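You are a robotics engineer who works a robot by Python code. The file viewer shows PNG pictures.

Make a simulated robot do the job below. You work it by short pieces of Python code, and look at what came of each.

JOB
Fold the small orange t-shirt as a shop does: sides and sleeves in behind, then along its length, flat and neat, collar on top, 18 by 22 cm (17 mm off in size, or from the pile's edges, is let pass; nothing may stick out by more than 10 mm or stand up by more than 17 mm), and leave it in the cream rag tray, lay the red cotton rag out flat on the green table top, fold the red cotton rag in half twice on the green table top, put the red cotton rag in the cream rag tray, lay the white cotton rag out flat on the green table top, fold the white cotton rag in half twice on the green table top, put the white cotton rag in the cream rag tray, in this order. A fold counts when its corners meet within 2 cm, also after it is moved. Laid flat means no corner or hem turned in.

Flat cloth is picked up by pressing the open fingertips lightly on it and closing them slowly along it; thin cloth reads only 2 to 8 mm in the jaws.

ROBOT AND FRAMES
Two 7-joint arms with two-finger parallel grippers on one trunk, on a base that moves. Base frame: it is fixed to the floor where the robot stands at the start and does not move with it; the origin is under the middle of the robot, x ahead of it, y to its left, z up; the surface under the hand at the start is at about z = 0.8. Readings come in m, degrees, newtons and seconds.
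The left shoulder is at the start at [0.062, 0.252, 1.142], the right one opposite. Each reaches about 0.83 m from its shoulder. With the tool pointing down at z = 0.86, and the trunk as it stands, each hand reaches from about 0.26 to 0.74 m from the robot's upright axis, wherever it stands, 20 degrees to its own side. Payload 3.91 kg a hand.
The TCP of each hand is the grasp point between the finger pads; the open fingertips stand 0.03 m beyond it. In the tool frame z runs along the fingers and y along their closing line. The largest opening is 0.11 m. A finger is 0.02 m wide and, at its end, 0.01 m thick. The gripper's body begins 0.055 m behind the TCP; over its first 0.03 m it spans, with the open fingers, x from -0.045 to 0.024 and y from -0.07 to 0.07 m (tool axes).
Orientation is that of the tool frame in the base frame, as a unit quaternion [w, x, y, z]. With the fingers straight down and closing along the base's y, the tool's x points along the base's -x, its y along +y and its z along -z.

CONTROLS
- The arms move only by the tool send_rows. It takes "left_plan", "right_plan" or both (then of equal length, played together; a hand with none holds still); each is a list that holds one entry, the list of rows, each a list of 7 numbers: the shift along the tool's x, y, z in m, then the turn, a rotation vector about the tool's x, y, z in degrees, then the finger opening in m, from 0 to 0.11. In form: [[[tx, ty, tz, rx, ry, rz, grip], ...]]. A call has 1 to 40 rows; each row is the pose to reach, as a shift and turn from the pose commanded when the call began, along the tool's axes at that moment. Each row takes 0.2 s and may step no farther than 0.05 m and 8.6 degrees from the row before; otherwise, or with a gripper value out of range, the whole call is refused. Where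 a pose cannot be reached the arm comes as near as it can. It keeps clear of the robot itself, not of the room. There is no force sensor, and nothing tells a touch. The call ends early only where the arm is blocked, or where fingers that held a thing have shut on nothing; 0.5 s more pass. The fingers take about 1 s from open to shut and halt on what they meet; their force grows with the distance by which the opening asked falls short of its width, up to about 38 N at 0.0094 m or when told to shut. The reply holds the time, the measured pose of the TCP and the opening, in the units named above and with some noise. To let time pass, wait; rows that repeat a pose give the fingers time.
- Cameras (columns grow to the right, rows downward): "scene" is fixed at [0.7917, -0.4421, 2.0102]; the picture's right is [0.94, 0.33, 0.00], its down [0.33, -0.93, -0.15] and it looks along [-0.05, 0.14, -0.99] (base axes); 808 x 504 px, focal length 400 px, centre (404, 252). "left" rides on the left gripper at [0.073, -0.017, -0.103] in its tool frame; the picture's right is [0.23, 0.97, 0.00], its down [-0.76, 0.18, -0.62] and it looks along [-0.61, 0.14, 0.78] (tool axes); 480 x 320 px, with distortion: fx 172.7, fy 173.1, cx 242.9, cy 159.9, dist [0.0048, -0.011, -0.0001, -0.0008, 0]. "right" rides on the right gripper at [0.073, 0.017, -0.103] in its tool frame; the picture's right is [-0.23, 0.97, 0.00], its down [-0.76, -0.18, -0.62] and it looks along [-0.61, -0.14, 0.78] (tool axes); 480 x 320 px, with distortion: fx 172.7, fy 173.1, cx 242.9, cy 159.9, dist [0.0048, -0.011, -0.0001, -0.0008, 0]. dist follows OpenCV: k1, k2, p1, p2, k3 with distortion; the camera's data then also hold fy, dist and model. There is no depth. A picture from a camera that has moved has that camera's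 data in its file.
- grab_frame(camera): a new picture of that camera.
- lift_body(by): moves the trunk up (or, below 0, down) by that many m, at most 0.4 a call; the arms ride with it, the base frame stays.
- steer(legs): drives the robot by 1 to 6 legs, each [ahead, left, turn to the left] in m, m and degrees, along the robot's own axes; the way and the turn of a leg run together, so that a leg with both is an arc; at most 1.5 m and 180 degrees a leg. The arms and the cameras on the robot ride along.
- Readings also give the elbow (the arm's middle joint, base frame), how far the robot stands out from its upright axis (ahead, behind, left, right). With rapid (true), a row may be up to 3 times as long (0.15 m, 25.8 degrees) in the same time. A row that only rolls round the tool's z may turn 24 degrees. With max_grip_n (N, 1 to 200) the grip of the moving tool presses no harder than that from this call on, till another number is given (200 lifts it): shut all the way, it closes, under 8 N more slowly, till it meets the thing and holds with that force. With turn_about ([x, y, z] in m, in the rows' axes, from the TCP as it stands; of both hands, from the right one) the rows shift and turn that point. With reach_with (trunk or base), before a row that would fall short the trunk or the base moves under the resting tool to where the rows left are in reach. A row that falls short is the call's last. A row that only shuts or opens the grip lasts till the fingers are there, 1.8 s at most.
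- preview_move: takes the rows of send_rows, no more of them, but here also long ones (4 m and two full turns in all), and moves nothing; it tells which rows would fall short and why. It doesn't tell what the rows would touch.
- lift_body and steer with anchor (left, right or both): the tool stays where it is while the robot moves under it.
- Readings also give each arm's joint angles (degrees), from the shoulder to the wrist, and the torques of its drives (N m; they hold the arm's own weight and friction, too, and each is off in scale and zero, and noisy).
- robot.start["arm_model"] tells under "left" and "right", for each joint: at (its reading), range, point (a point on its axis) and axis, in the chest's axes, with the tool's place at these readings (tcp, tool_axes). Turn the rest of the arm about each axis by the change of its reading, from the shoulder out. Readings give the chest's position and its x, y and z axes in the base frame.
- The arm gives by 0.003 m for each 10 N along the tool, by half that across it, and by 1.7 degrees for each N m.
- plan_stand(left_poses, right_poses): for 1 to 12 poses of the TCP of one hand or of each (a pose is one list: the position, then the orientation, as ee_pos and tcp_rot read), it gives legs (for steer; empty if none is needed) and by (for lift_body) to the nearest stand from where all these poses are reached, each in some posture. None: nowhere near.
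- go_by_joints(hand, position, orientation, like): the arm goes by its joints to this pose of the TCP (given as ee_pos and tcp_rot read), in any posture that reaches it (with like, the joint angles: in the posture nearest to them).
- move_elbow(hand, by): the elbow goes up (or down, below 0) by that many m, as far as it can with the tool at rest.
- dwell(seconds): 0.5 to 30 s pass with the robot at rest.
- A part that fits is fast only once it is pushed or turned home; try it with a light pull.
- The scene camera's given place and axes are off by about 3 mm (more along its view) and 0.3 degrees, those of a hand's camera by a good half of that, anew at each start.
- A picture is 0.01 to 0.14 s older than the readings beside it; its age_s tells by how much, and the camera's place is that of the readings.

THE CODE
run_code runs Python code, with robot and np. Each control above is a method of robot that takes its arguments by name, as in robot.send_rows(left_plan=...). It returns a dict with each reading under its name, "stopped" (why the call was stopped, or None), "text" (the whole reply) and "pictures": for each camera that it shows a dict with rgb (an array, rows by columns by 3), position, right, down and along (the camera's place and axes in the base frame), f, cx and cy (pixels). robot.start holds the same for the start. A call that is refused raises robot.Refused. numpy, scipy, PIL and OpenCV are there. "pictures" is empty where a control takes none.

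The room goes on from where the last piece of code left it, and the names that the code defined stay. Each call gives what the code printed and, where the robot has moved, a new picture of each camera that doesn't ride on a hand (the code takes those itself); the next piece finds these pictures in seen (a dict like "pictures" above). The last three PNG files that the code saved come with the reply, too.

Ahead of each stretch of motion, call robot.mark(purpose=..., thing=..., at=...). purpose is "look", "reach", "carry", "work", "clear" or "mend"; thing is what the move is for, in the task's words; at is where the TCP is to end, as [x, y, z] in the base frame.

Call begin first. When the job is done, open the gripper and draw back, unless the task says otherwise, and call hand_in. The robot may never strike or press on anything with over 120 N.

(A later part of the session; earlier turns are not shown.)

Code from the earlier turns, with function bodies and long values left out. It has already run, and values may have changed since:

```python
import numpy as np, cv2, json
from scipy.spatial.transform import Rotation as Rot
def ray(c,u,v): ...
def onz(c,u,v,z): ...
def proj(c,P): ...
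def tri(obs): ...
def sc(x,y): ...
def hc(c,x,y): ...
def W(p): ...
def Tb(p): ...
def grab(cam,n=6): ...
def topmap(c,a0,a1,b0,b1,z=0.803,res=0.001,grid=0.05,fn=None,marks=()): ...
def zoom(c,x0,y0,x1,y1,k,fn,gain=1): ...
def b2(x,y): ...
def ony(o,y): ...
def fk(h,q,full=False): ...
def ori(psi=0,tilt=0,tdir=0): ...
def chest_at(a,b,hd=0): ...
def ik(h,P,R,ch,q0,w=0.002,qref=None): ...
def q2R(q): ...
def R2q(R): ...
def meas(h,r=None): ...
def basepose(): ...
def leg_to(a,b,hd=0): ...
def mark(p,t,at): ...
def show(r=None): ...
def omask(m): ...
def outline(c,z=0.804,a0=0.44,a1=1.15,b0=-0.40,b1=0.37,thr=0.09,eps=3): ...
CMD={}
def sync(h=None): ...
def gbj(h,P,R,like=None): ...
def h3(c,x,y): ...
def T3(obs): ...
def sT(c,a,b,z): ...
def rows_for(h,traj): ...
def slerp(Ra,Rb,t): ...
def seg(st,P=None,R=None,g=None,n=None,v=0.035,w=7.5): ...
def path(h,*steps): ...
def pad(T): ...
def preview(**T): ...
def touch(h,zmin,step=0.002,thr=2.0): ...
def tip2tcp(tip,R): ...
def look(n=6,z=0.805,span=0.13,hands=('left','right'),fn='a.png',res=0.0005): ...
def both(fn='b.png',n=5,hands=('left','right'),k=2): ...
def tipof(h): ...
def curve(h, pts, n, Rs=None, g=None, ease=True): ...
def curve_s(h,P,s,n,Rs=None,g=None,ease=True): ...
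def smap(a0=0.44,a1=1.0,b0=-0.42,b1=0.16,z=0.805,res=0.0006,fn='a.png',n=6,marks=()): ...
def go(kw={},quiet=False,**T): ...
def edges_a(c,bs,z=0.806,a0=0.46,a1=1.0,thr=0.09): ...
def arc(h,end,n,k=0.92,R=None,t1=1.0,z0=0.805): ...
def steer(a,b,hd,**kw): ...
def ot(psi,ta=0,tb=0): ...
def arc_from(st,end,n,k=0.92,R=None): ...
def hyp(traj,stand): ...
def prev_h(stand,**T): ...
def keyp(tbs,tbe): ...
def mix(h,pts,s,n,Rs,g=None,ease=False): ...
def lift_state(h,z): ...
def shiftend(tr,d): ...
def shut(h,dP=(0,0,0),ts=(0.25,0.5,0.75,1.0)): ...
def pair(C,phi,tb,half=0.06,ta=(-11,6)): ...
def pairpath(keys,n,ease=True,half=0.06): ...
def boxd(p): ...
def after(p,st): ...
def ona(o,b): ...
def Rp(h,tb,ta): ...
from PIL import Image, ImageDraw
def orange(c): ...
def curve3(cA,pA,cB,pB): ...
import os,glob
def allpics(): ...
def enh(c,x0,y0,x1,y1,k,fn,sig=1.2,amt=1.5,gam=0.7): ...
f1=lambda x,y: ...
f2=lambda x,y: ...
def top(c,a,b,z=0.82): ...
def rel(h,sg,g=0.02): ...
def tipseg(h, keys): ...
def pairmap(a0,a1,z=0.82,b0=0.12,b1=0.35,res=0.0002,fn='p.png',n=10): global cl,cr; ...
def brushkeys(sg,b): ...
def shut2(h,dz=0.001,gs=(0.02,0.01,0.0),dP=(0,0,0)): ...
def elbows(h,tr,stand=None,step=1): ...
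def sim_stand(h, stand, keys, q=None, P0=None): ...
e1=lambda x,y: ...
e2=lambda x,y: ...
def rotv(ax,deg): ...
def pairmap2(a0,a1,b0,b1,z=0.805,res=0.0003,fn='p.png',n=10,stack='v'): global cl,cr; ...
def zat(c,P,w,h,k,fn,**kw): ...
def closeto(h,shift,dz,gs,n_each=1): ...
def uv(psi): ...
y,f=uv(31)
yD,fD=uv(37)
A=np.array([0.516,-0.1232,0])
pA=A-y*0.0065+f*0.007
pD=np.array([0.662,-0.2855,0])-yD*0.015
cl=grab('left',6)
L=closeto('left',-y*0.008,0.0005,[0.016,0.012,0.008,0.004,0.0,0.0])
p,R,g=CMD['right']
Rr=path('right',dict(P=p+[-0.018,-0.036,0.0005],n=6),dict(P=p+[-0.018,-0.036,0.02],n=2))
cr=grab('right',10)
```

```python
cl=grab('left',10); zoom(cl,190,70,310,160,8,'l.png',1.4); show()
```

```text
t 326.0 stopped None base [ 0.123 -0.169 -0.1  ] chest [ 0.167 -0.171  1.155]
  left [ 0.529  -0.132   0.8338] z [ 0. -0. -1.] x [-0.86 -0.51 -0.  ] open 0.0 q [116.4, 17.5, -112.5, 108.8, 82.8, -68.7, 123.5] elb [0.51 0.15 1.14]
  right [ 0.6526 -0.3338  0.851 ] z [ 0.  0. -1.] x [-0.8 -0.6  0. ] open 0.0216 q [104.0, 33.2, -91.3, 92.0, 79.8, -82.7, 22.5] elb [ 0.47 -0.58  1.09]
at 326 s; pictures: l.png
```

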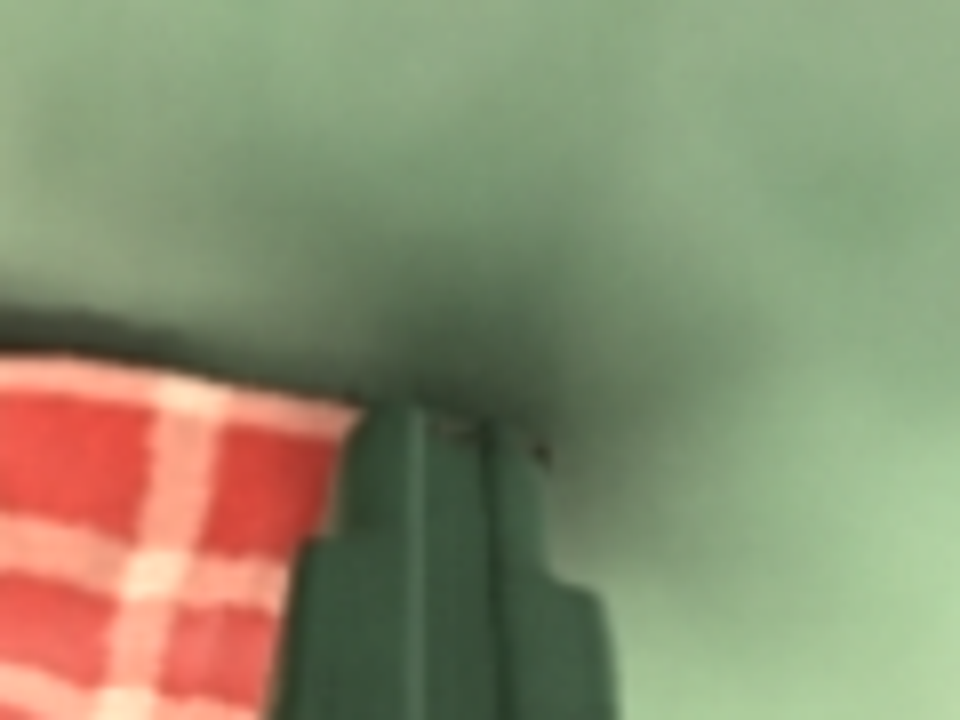

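```python
mark('mend','red cotton rag corner',[0.63,-0.325,0.832])
D=np.array([0.654,-0.3225,0]); uD=np.array([-0.68,0.73,0]); vD=np.array([0.73,0.68,0])
pD=D+uD*0.008+vD*0.009
RD=ori(125,0,0)
Rr=tipseg('right',[(pD+[0,-0.005,0.826],ori(80,0,0),0.0,6),(pD+[0,0,0.815],RD,0.0,6),(pD+[0,0,0.8015],RD,0.0,2),(pD+[-0.027,-0.018,0.802],RD,0.0,5),(pD+[-0.027,-0.018,0.828],RD,0.022,3)])
preview(right=Rr)
go(right=Rr)
cr=grab('right',10)
topmap(cr,0.57,0.70,-0.37,-0.25,0.804,0.00014,0.01,'r.png')
smap(0.46,0.80,-0.38,0.0,0.805,0.0004,'m.png',10)
```

```text
every row is in reach
right t 330.9 tip [ 0.6283 -0.3287  0.8275] err mm [ 0.1 -0.2 -0.5] deg [ 0.1 -0.1  0.1] open 0.0223 q [108  35 -97  98  82 -80 -60] tq [14.18, 1.07, 7.79, 0.31]
at 331 s; pictures: scene, r.png, m.png
```

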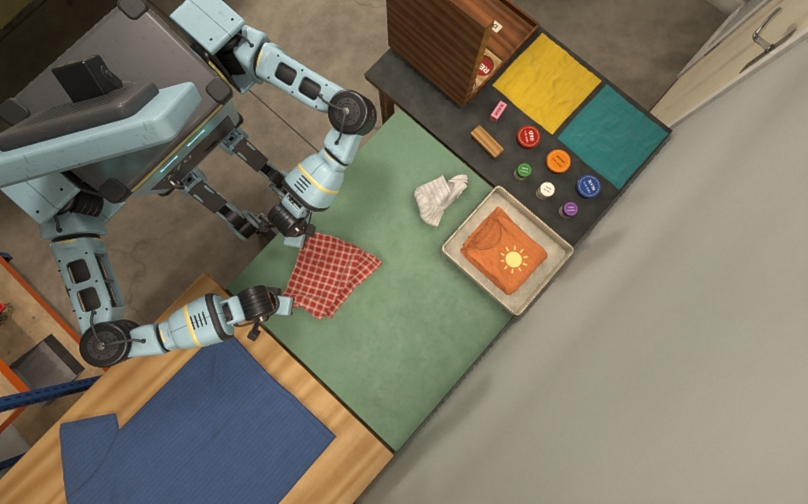

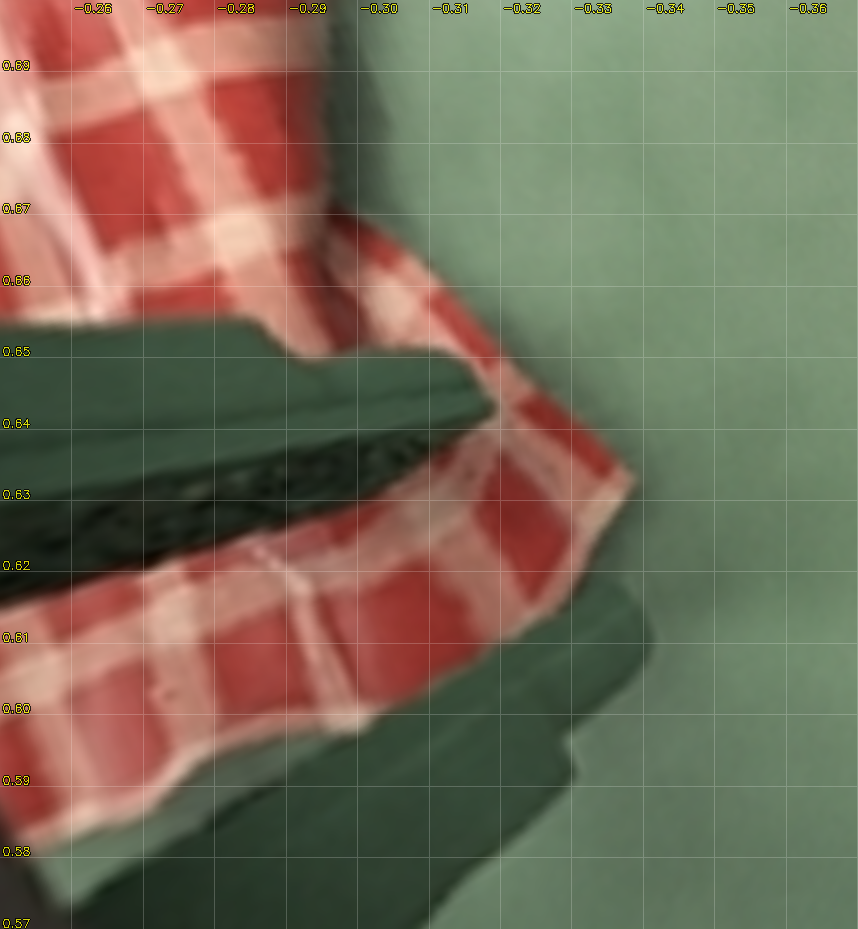

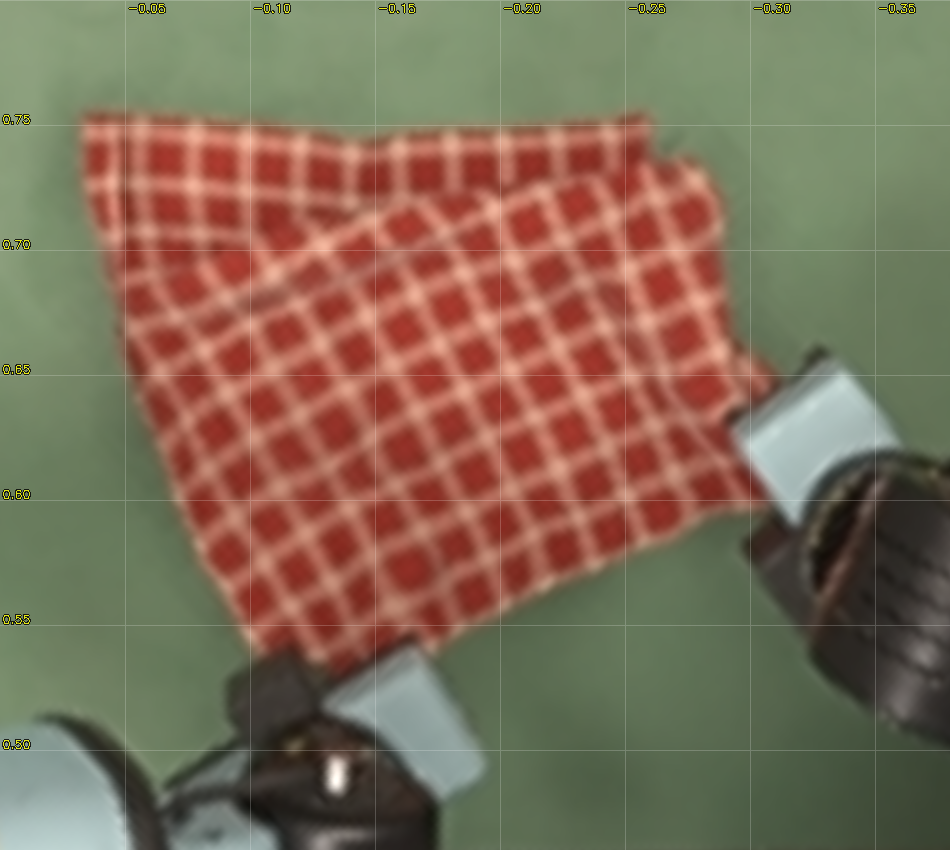

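```python
mark('reach','red cotton rag corners',[0.59,-0.22,0.832])
RA=ori(-59,0,0); RD=ori(135,0,0)
pA=np.array([0.5370,-0.1200,0]); pD=np.array([0.6405,-0.3192,0])
p=tipof('left')
L=tipseg('left',[(p+[0,0,0.014],ori(29,0,0),0.0,2),(pA+[0,0,0.82],RA,0.022,11),(pA+[0,0,0.8012],RA,0.022,3)])
Rr=tipseg('right',[(pD+[0,0,0.82],RD,0.022,13),(pD+[0,0,0.8012],RD,0.022,3)])
preview(left=L,right=Rr)
go(left=L,right=Rr)
cl=grab('left',6); cr=grab('right',6)
def two(fn='h.png',box=(170,50,330,160),k=5,gain=1.3):
    zoom(cl,*box,k,'l2.png',gain); zoom(cr,*box,k,'r2.png',gain)
    Image.fromarray(np.hstack([np.array(Image.open('l2.png')),np.array(Image.open('r2.png'))])).save(fn); os.remove('l2.png'); os.remove('r2.png')
two('h0.png',k=4)
vA=np.array([0.86,0.51,0]); vD=np.array([0.70,0.71,0])
gs=[0.018,0.014,0.010,0.005,0.0,0.0,0.0]
go(left=closeto('left',vA*0.008,0.0005,gs),right=closeto('right',vD*0.008,0.0005,gs))
cl=grab('left',6); cr=grab('right',6); two('h.png',k=4)
```

```text
every row is in reach
left t 334.5 tip [ 0.5375 -0.1194  0.8036] err mm [0.4 0.6 2.4] deg [-0.  -0.1 -0.2] open 0.0199 q [ 119   18 -115  109   85  -66   32] tq [15.92, 0.98, 5.57, 0.62]
right t 334.5 tip [ 0.6415 -0.3188  0.8039] err mm [0.8 0.3 2.7] deg [ 0.2 -0.3 -0.1] open 0.0223 q [106  32 -97  93  81 -78 -72] tq [11.99, 0.46, 5.45, 0.38]
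left t 336.0 tip [ 0.5431 -0.1166  0.8038] err mm [-0.7 -0.6  2.1] deg [-0.1  0.1 -0.2] open 0.0 q [ 119   19 -115  108   86  -66   30] tq [16.0, 1.94, 5.05, -0.39]
right t 336.0 tip [ 0.6467 -0.3137  0.804 ] err mm [ 0.5 -0.4  2.3] deg [ 0.3 -0.2  0. ] open 0.0017 q [106  30 -97  92  81 -78 -72] tq [12.42, 0.3, 5.82, 0.04]
at 336 s; pictures: scene, h0.png, h.png
```

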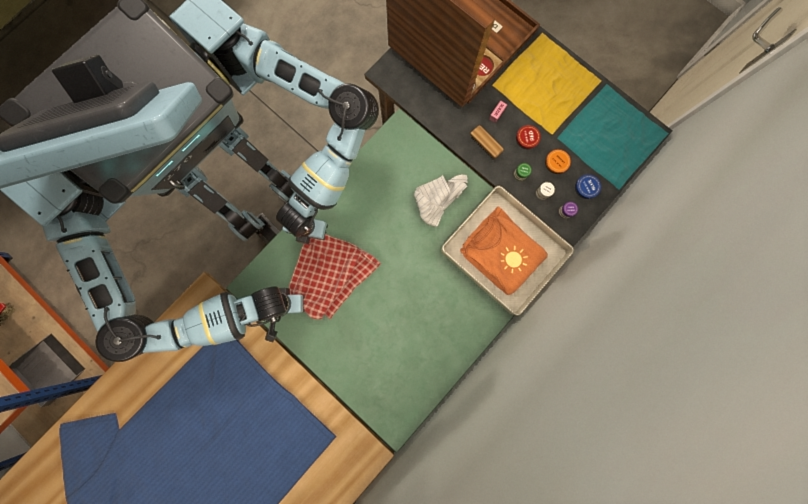

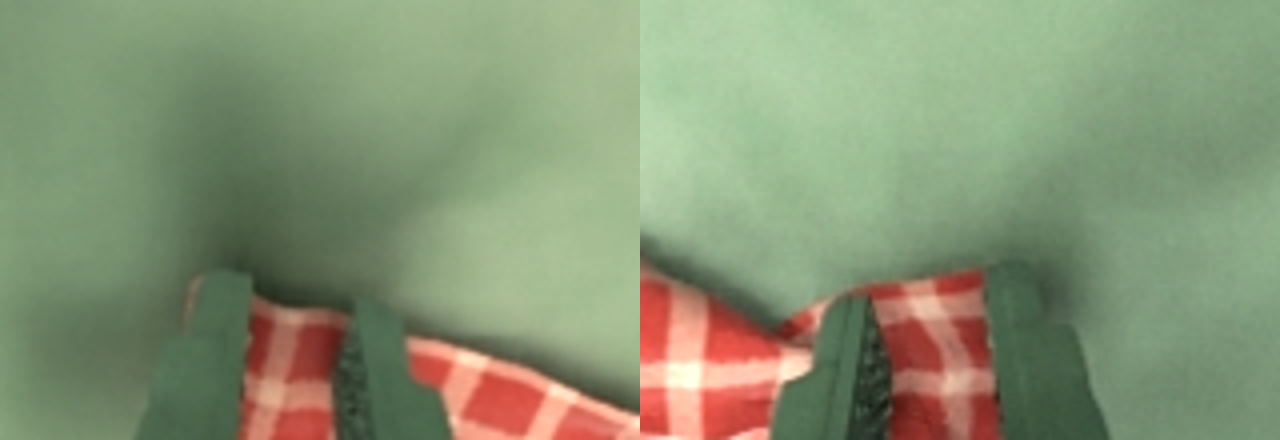

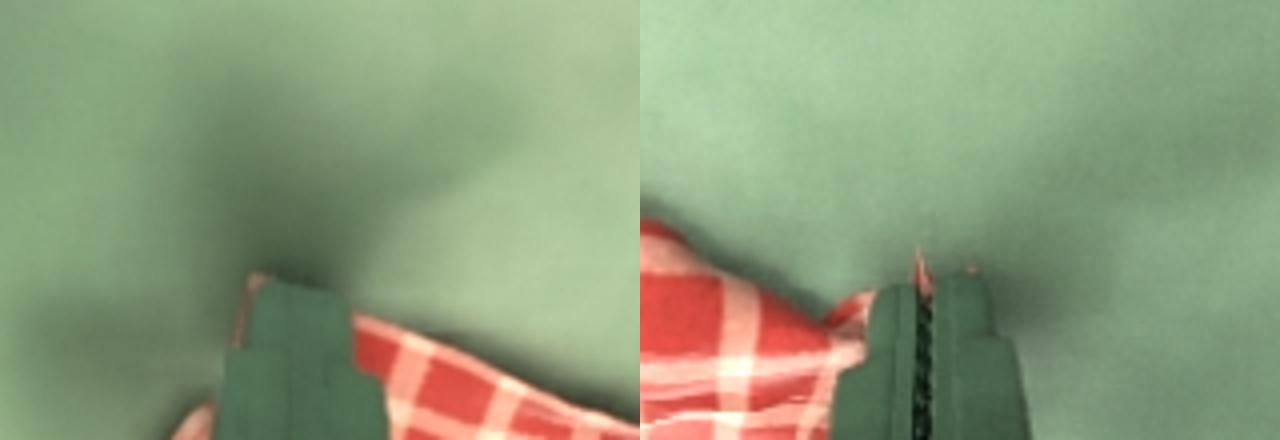

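```python
def tx(R,deg): return R@Rot.from_euler('x',deg,degrees=True).as_matrix()
mark('mend','red cotton rag corner',[0.556,-0.109,0.832])
p=tipof('left'); p[2]=0; c=p+vA*0.015
L=tipseg('left',[(p+[0,0,0.810],RA,0.0,1),(c+[0,0,0.811],tx(RA,1.0),0.032,4),(c+[0,0,0.8115],tx(RA,1.0),0.032,1),(c+[0,0,0.800],tx(RA,1.0),0.032,3)])
go(left=L)
cl=grab('left',6); zoom(cl,170,50,330,160,5,'l0.png',1.3)
L=tipseg('left',[(c-vA*0.003+[0,0,0.800],tx(RA,1.6),0.026,2),(c-vA*0.006+[0,0,0.800],tx(RA,2.2),0.020,2),(c-vA*0.013+[0,0,0.801],tx(RA,1.5),0.0,5),(c-vA*0.013+[0,0,0.8015],tx(RA,1.0),0.0,2)])
go(left=L)
cl=grab('left',6); zoom(cl,170,50,330,160,5,'l.png',1.3)
```

```text
left t 338.2 tip [ 0.5568 -0.1077  0.804 ] err mm [-0.2  0.6  4. ] deg [-0.1 -0.5 -0.2] open 0.0319 q [ 119   21 -115  106   86  -66   26] tq [14.99, 0.86, 3.99, -0.18]
left t 340.5 tip [ 0.5469 -0.1139  0.804 ] err mm [1.2 1.  2.5] deg [ 0.  -0.2 -0. ] open 0.0017 q [ 119   20 -115  107   86  -66   28] tq [15.01, 0.8, 5.83, 0.87]
at 341 s; pictures: scene, l0.png, l.png
```

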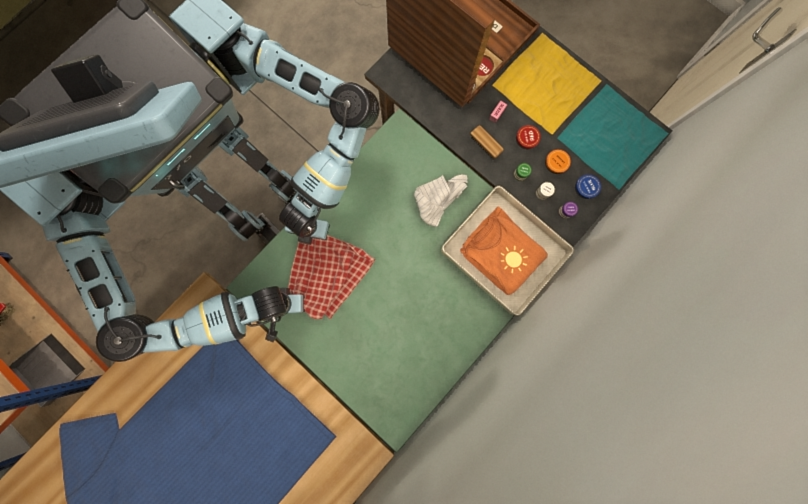

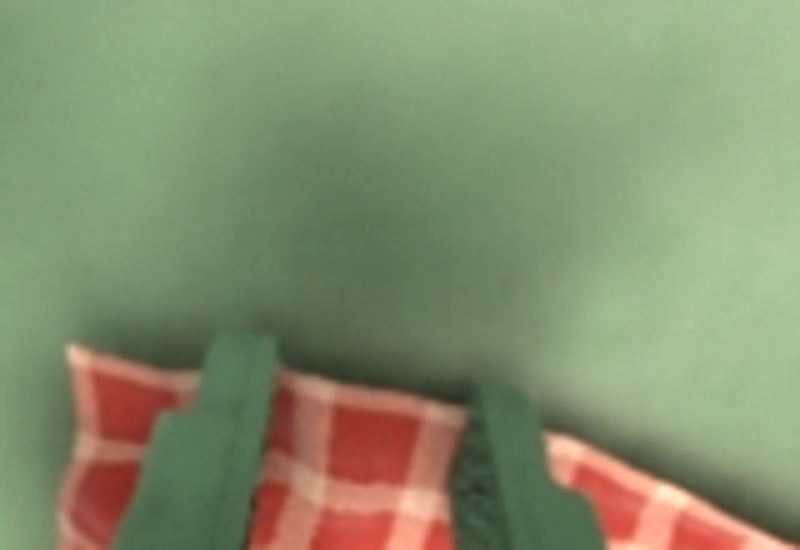

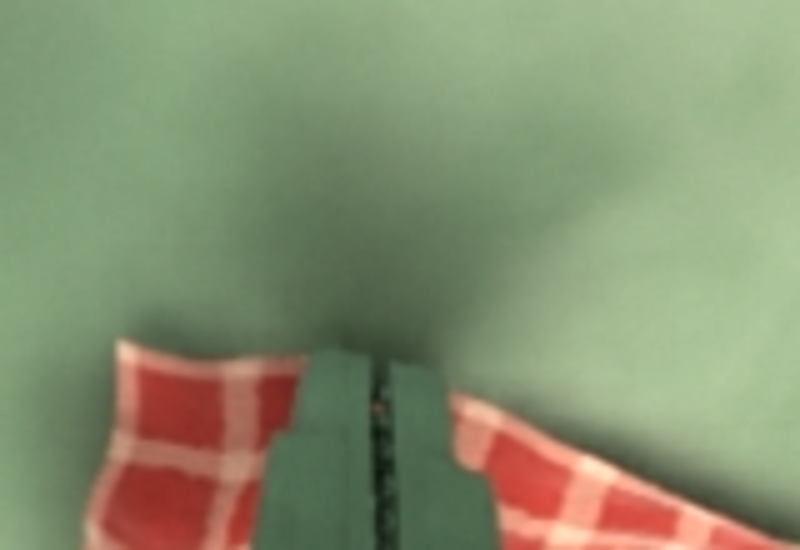

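```python
Ac=Tb(onz(cl,170+120/5-0.4,50+343/5-0.4,0.805)); print(Ac)
p=tipof('left'); p[2]=0
RAt=tx(RA,0.7); uA=np.array([0.51,-0.86,0])
c=np.array([Ac[0],Ac[1],0])+vA*0.025+uA*0.008
L=tipseg('left',[(p+vA*0.014+[0,0,0.8025],RAt,0.030,6),(p+vA*0.015+[0,0,0.803],RAt,0.030,1),(p+vA*0.012+[0,0,0.816],RAt,0.030,2),(c+[0,0,0.816],RAt,0.030,2)])
go(left=L)
cl=grab('left',8); zoom(cl,170,50,330,160,5,'l.png',1.3)
topmap(cl,0.48,0.58,-0.17,-0.06,0.804,0.00013,0.01,'t.png'); print(c)
```

```text
[ 0.5085 -0.1337  0.805 ]
left t 343.7 tip [ 0.5346 -0.1263  0.8156] err mm [ 0.6  1.3 -0.4] deg [ 0.2  0.1 -0. ] open 0.03 q [ 120   18 -114  109   87  -67   31] tq [17.67, 1.64, 7.41, 0.24]
[ 0.5341 -0.1278  0.    ]
at 344 s; pictures: scene, l.png, t.png
```

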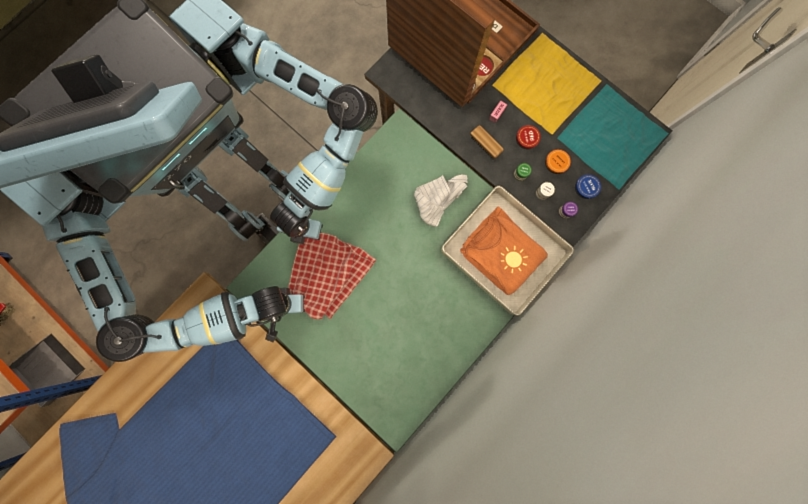

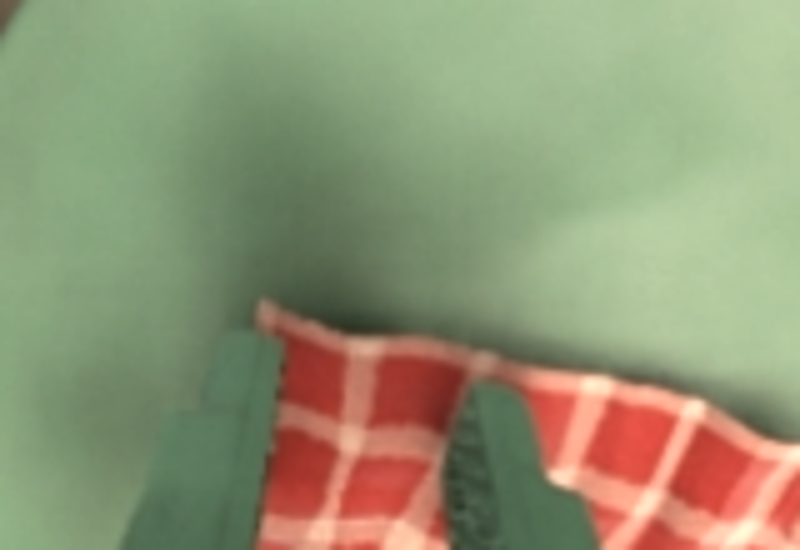

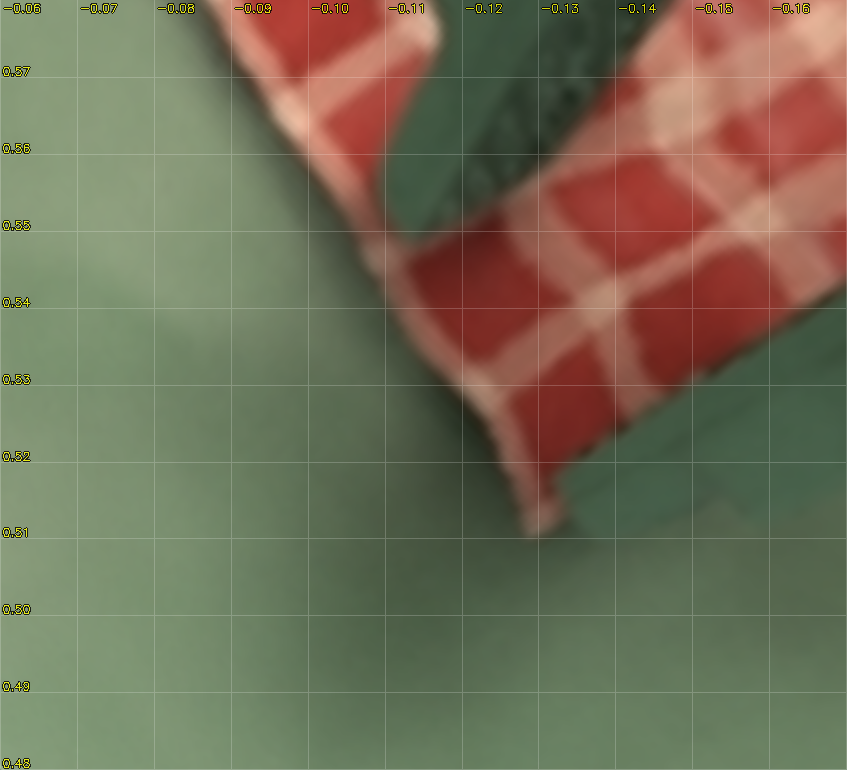

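```python
c=c+vA*0.002
go(left=tipseg('left',[(c+[0,0,0.8005],RAt,0.030,3)]))
go(left=closeto('left',-vA*0.004,0.0005,[0.025,0.020,0.015,0.010,0.005,0.0,0.0,0.0]))
cl=grab('left',6); zoom(cl,170,50,330,160,5,'l.png',1.3)
print(tipof('left'),tipof('right'),np.linalg.norm(tipof('left')-tipof('right')))
```

```text
left t 344.5 tip [ 0.5363 -0.1261  0.804 ] err mm [0.6 0.5 3.5] deg [ 0.2  0.1 -0. ] open 0.03 q [ 118   18 -114  108   85  -67   31] tq [13.94, 0.32, 4.14, -0.58]
left t 348.2 tip [ 0.5342 -0.1284  0.8038] err mm [1.7 0.4 2.8] deg [-0.  -0.2 -0. ] open 0.0022 q [ 119   17 -115  108   85  -66   32] tq [14.62, 0.22, 4.52, 0.73]
[ 0.5323 -0.1288  0.801 ] [ 0.6461 -0.3135  0.8017] 0.21694547086679694
at 348 s; pictures: scene, l.png
```

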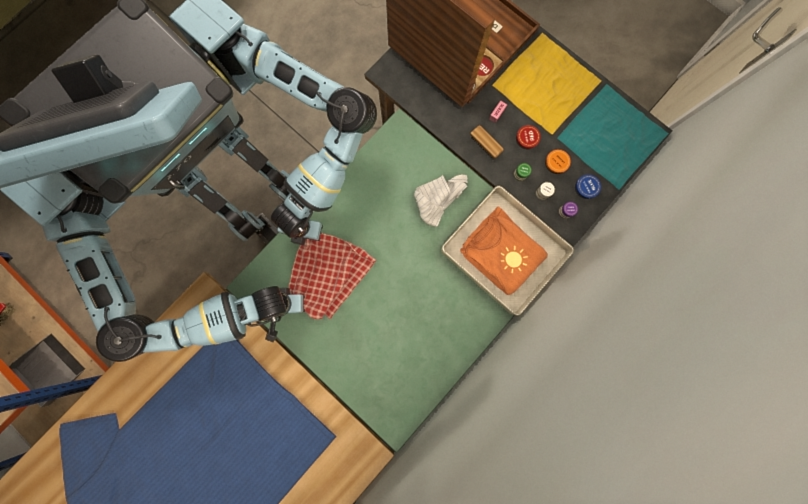

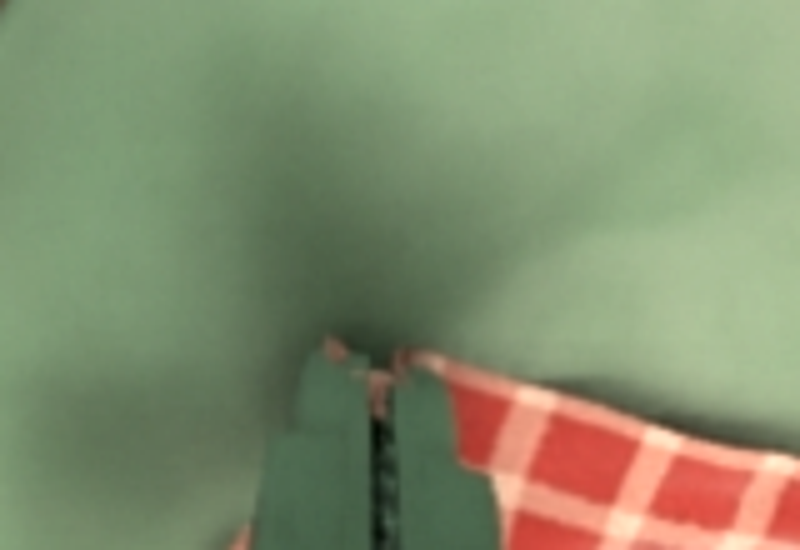

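```python
mark('work','red cotton rag',[0.73,-0.16,1.11])
def pairkeys(keys,half):
    # keys: (a,b,z,phi,ta,n,[half]) ; hands close along the direction phi
    Lk=[];Rk=[]
    for k in keys:
        a,b,z,phi,ta,n=k[:6]; hf=k[6] if len(k)>6 else half
        yy,ff=uv(phi); T=rotv(-yy,ta) if ta else np.eye(3)
        C=np.array([a,b,z])
        Lk.append((C+yy*hf,T@ori(phi-90,0,0),0.0,n)); Rk.append((C-yy*hf,T@ori(phi+90,0,0),0.0,n))
    return tipseg('left',Lk),tipseg('right',Rk)
L,Rr=pairkeys([(0.605,-0.21,0.86,29,0,3,0.110),(0.66,-0.185,0.98,16,6,5,0.112),(0.73,-0.16,1.085,0,15,5,0.114)],0.114)
print(L[-1][1].round(2))
preview(left=L,right=Rr)
go(left=L,right=Rr); show()
both('h.png',6)
```

```text
[[-0.    0.97  0.26]
 [ 1.    0.   -0.  ]
 [-0.    0.26 -0.97]]
every row is in reach
left t 351.3 tip [ 0.7314 -0.0449  1.0837] err mm [ 1.3  1.  -1.3] deg [ 0.2 -0.1 -0. ] open 0.0022 q [ 140   24 -101   81   99  -84  -34] tq [20.9, 1.24, 7.24, -2.16]
right t 351.3 tip [ 0.7303 -0.2737  1.0848] err mm [ 0.4  0.4 -0.2] deg [-0.1  0.   0.2] open 0.0017 q [130  21 -86  79  89 -94 -33] tq [15.73, 1.11, 7.44, -1.53]
t 351.3 stopped None base [ 0.123 -0.169 -0.1  ] chest [ 0.168 -0.17   1.155]
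  left [ 0.7236 -0.045   1.1127] z [ 0.26  0.   -0.97] x [0. 1. 0.] open 0.0022 q [140.1, 24.2, -101.1, 81.1, 99.2, -84.3, -34.3] elb [0.48 0.19 1.27]
  right [ 0.7226 -0.2736  1.1138] z [ 0.26 -0.   -0.97] x [ 0. -1.  0.] open 0.0017 q [130.3, 21.2, -85.6, 78.8, 88.8, -94.1, -32.7] elb [ 0.5  -0.52  1.23]
at 352 s; pictures: scene, h.png
```

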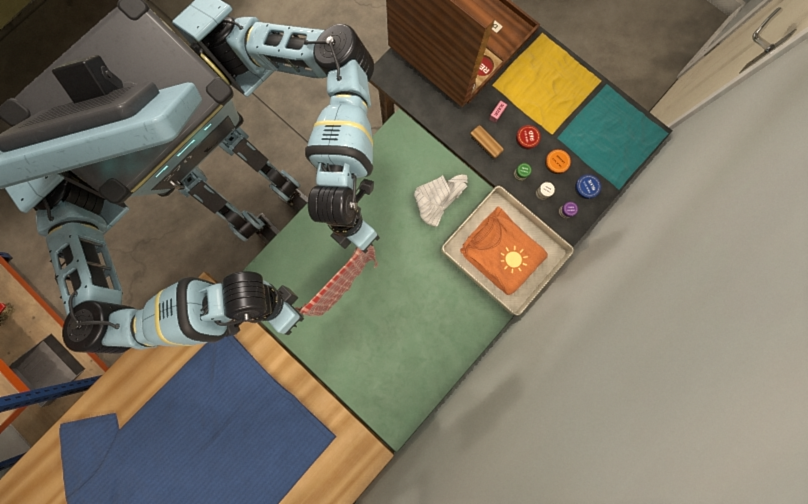

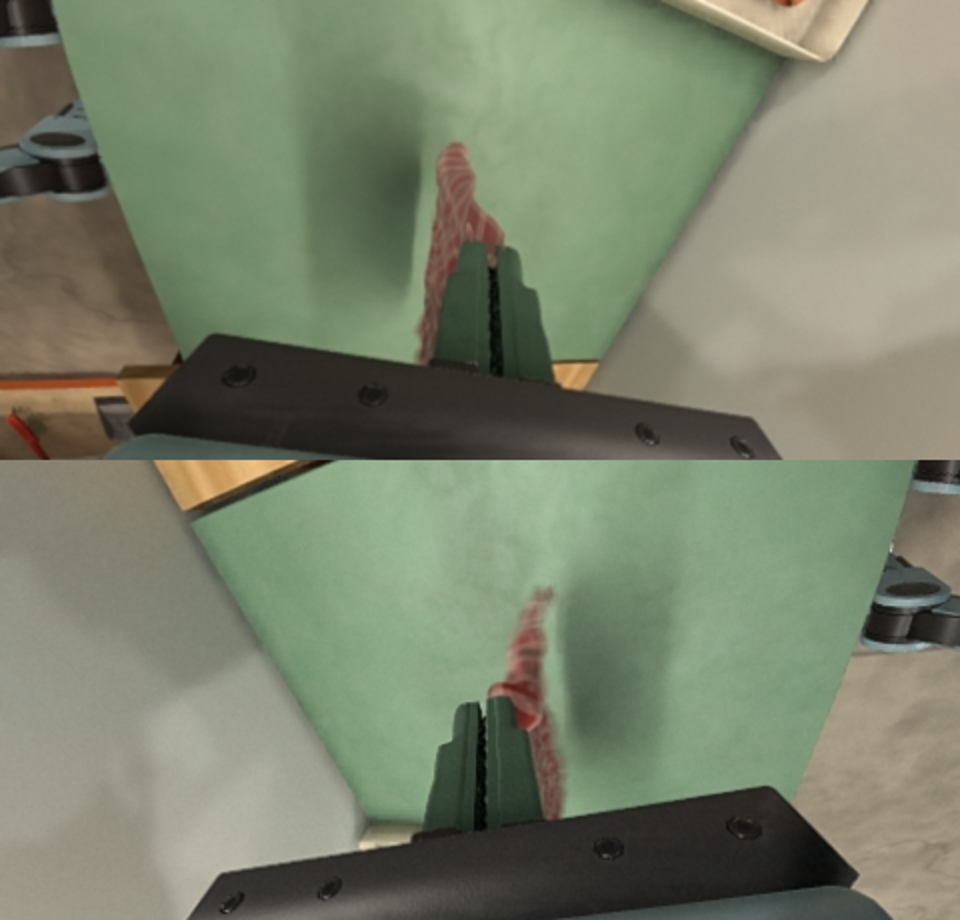

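```python
cl=grab('left',10); cr=grab('right',10)
enh(cl,190,55,280,185,8,'l.png',gam=0.8,amt=0.6); enh(cr,220,50,310,180,8,'r.png',gam=0.8,amt=0.6)
S=grab('scene',14); enh(S,285,230,395,330,9,'s.png',amt=0.6,gam=0.8)
```

```text
at 354 s; pictures: l.png, r.png, s.png
```

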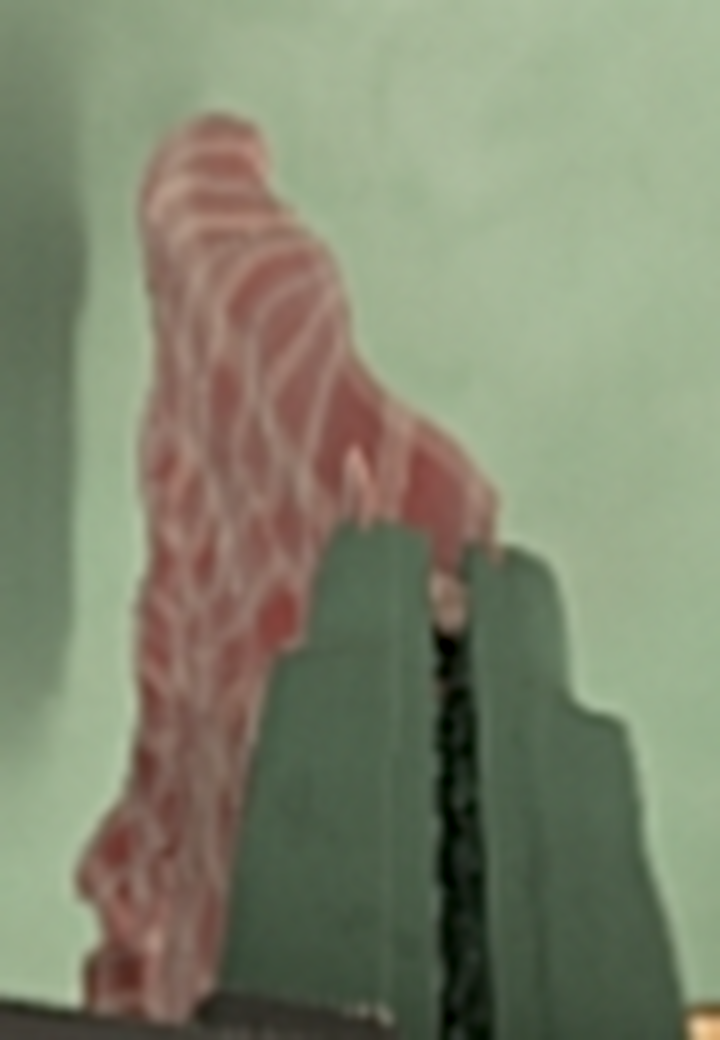

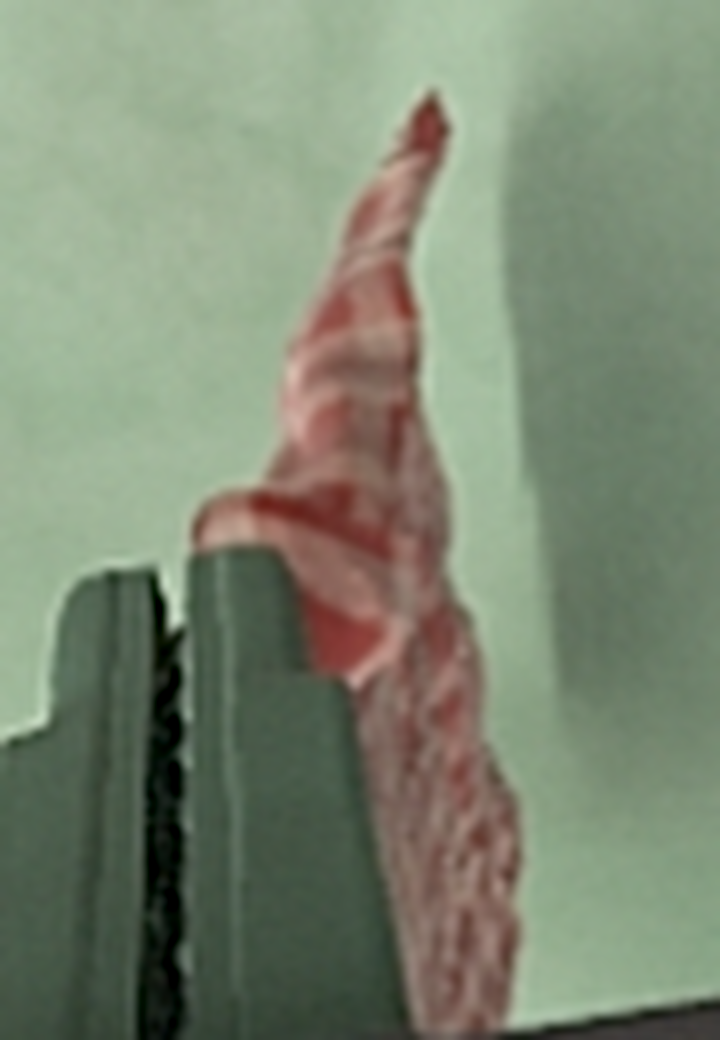

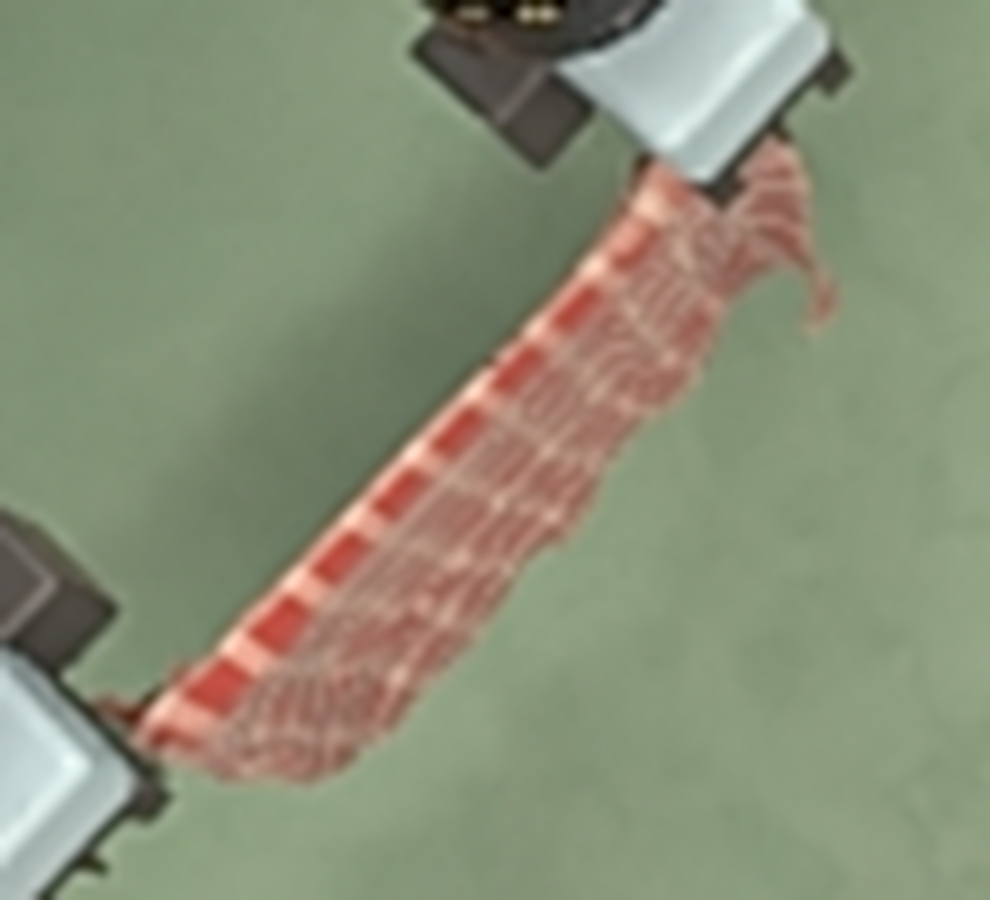

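```python
mark('work','red cotton rag',[0.545,-0.16,0.835])
L,Rr=pairkeys([(0.765,-0.16,1.045,0,15,2),(0.745,-0.16,1.012,0,14,2),(0.675,-0.163,0.94,0,9,4),(0.605,-0.166,0.87,0,4,4),(0.56,-0.168,0.825,0,0,3),(0.543,-0.168,0.807,0,0,3)],0.115)
preview(left=L,right=Rr)
go(left=L,right=Rr)
smap(0.48,0.84,-0.35,0.02,0.803,0.0004,'m.png',12)
both('h.png',6)
```

```text
every row is in reach
left t 358.3 tip [ 0.5438 -0.052   0.806 ] err mm [ 0.9  1.1 -1. ] deg [-0.2  0.1 -0.1] open 0.0022 q [ 119   30 -115  114   82  -67   -6] tq [16.71, 1.48, 6.73, 0.68]
right t 358.3 tip [ 0.5442 -0.2825  0.8066] err mm [ 1.1  0.5 -0.4] deg [-0.1 -0.2  0.3] open 0.0017 q [105  32 -99 113  75 -80  -8] tq [12.95, 0.72, 7.37, 0.45]
at 358 s; pictures: scene, m.png, h.png
```

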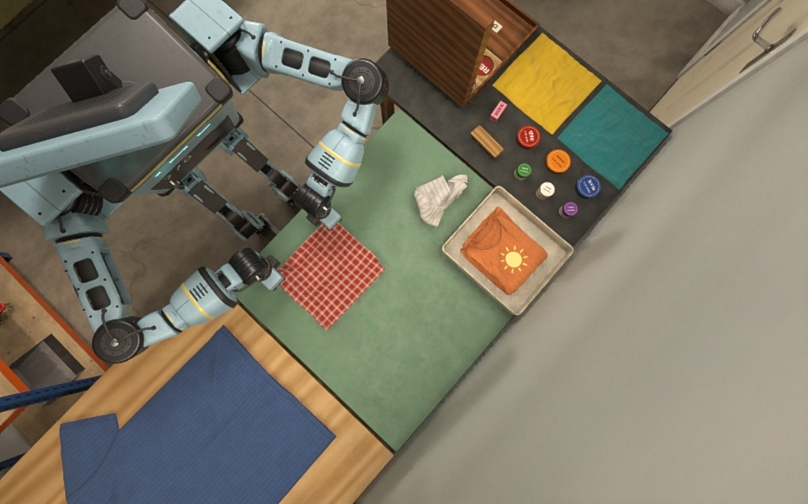

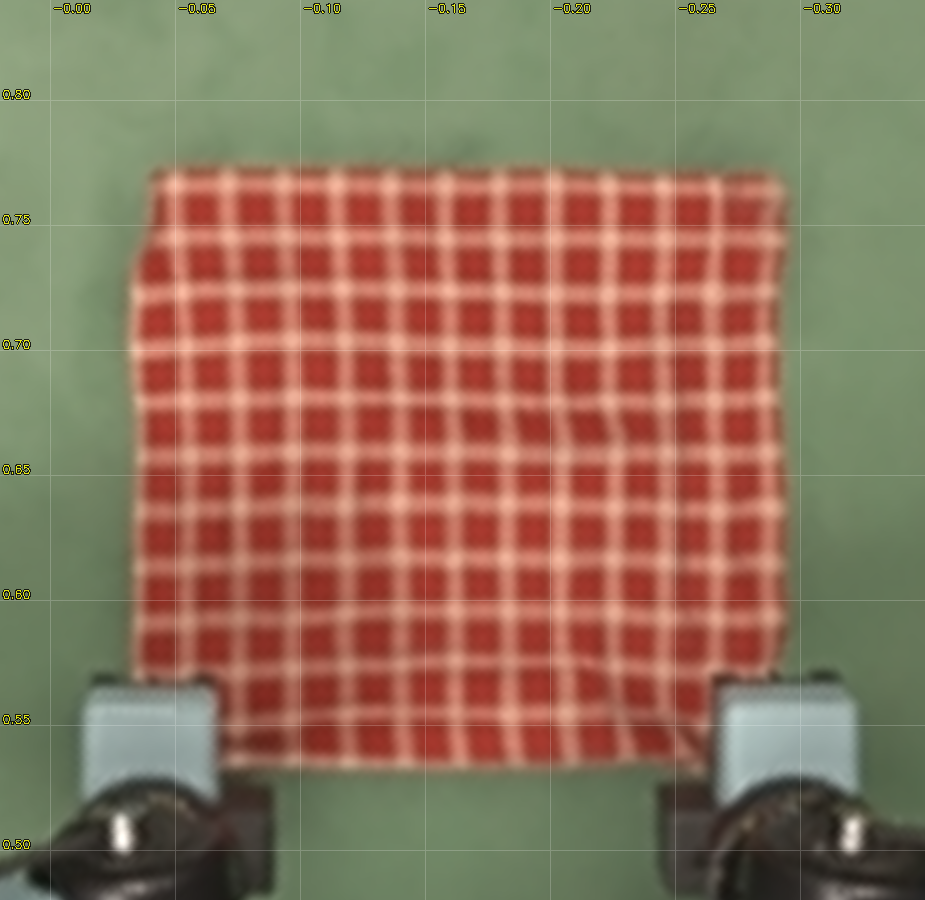

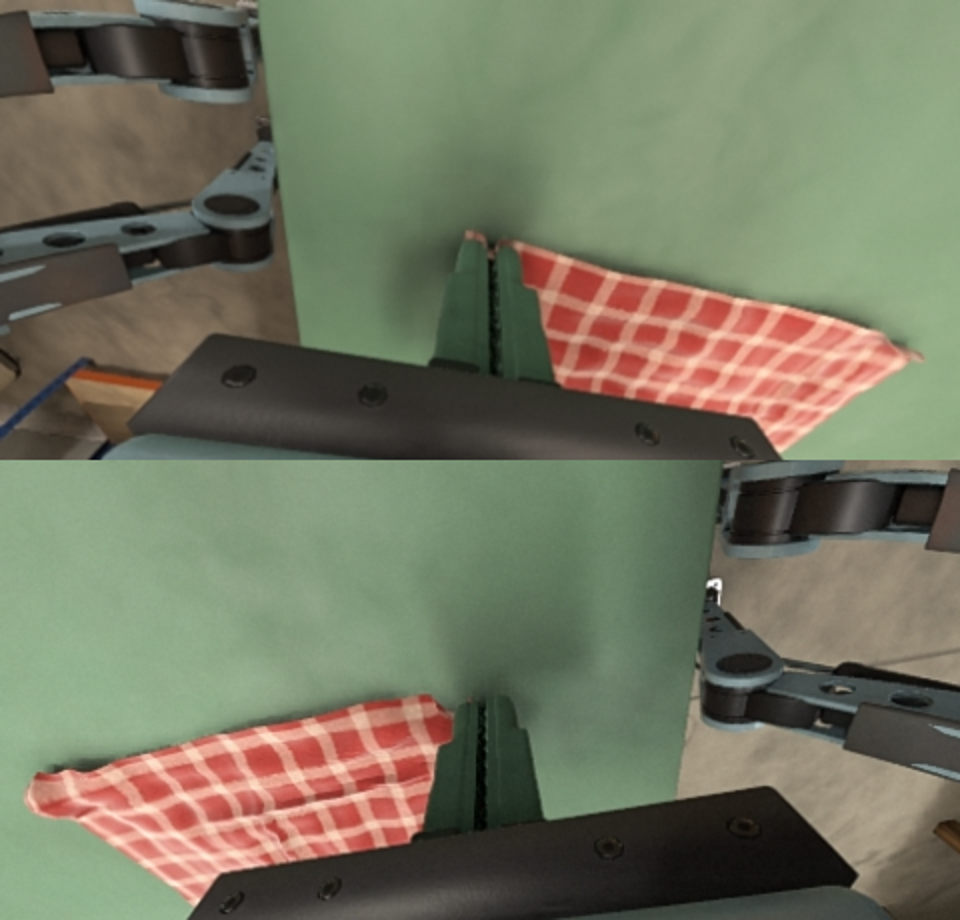

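```python
mark('clear','red cotton rag',[0.75,-0.16,0.93])
RL=ori(-90,0,0); RR=ori(90,0,0)
pl=tipof('left'); pr=tipof('right'); pl[2]=pr[2]=0
L=tipseg('left',[(pl+[0,0,0.8022],RL,0.0,2),(pl+[-0.015,0,0.8025],RL,0.030,6),(pl+[-0.016,0,0.803],RL,0.030,2),(pl+[-0.016,0,0.84],RL,0.030,3),([0.745,-0.03,0.89],ot(-90,0,0),0.03,7)])
Rr=tipseg('right',[(pr+[0,0,0.8022],RR,0.0,2),(pr+[-0.011,0,0.8025],RR,0.022,6),(pr+[-0.012,-0.001,0.803],RR,0.022,2),(pr+[-0.012,-0.001,0.84],RR,0.022,3),([0.745,-0.31,0.89],ot(90,0,0),0.03,7)])
preview(left=L,right=Rr)
go(left=L,right=Rr)
smap(0.48,0.84,-0.35,0.02,0.803,0.0004,'m.png',12)
cl=grab('left',10); cr=grab('right',10); F1={'left':cl,'right':cr}
two('h.png',box=(0,40,480,240),k=2,gain=1.1) if False else both('h.png',8)
```

```text
every row is in reach
left t 363.1 tip [ 0.7457 -0.0291  0.8889] err mm [ 0.8  1.  -1.1] deg [-0.1  0.2 -0.1] open 0.0302 q [ 120   19 -106   65  100  -79  -46] tq [23.13, 1.23, 6.59, -0.97]
right t 363.1 tip [ 0.7458 -0.3103  0.8892] err mm [ 0.8 -0.3 -0.8] deg [-0.   0.   0.3] open 0.0307 q [113  19 -92  65  89 -86 -45] tq [17.24, 0.65, 6.75, -0.3]
at 363 s; pictures: scene, m.png, h.png
```

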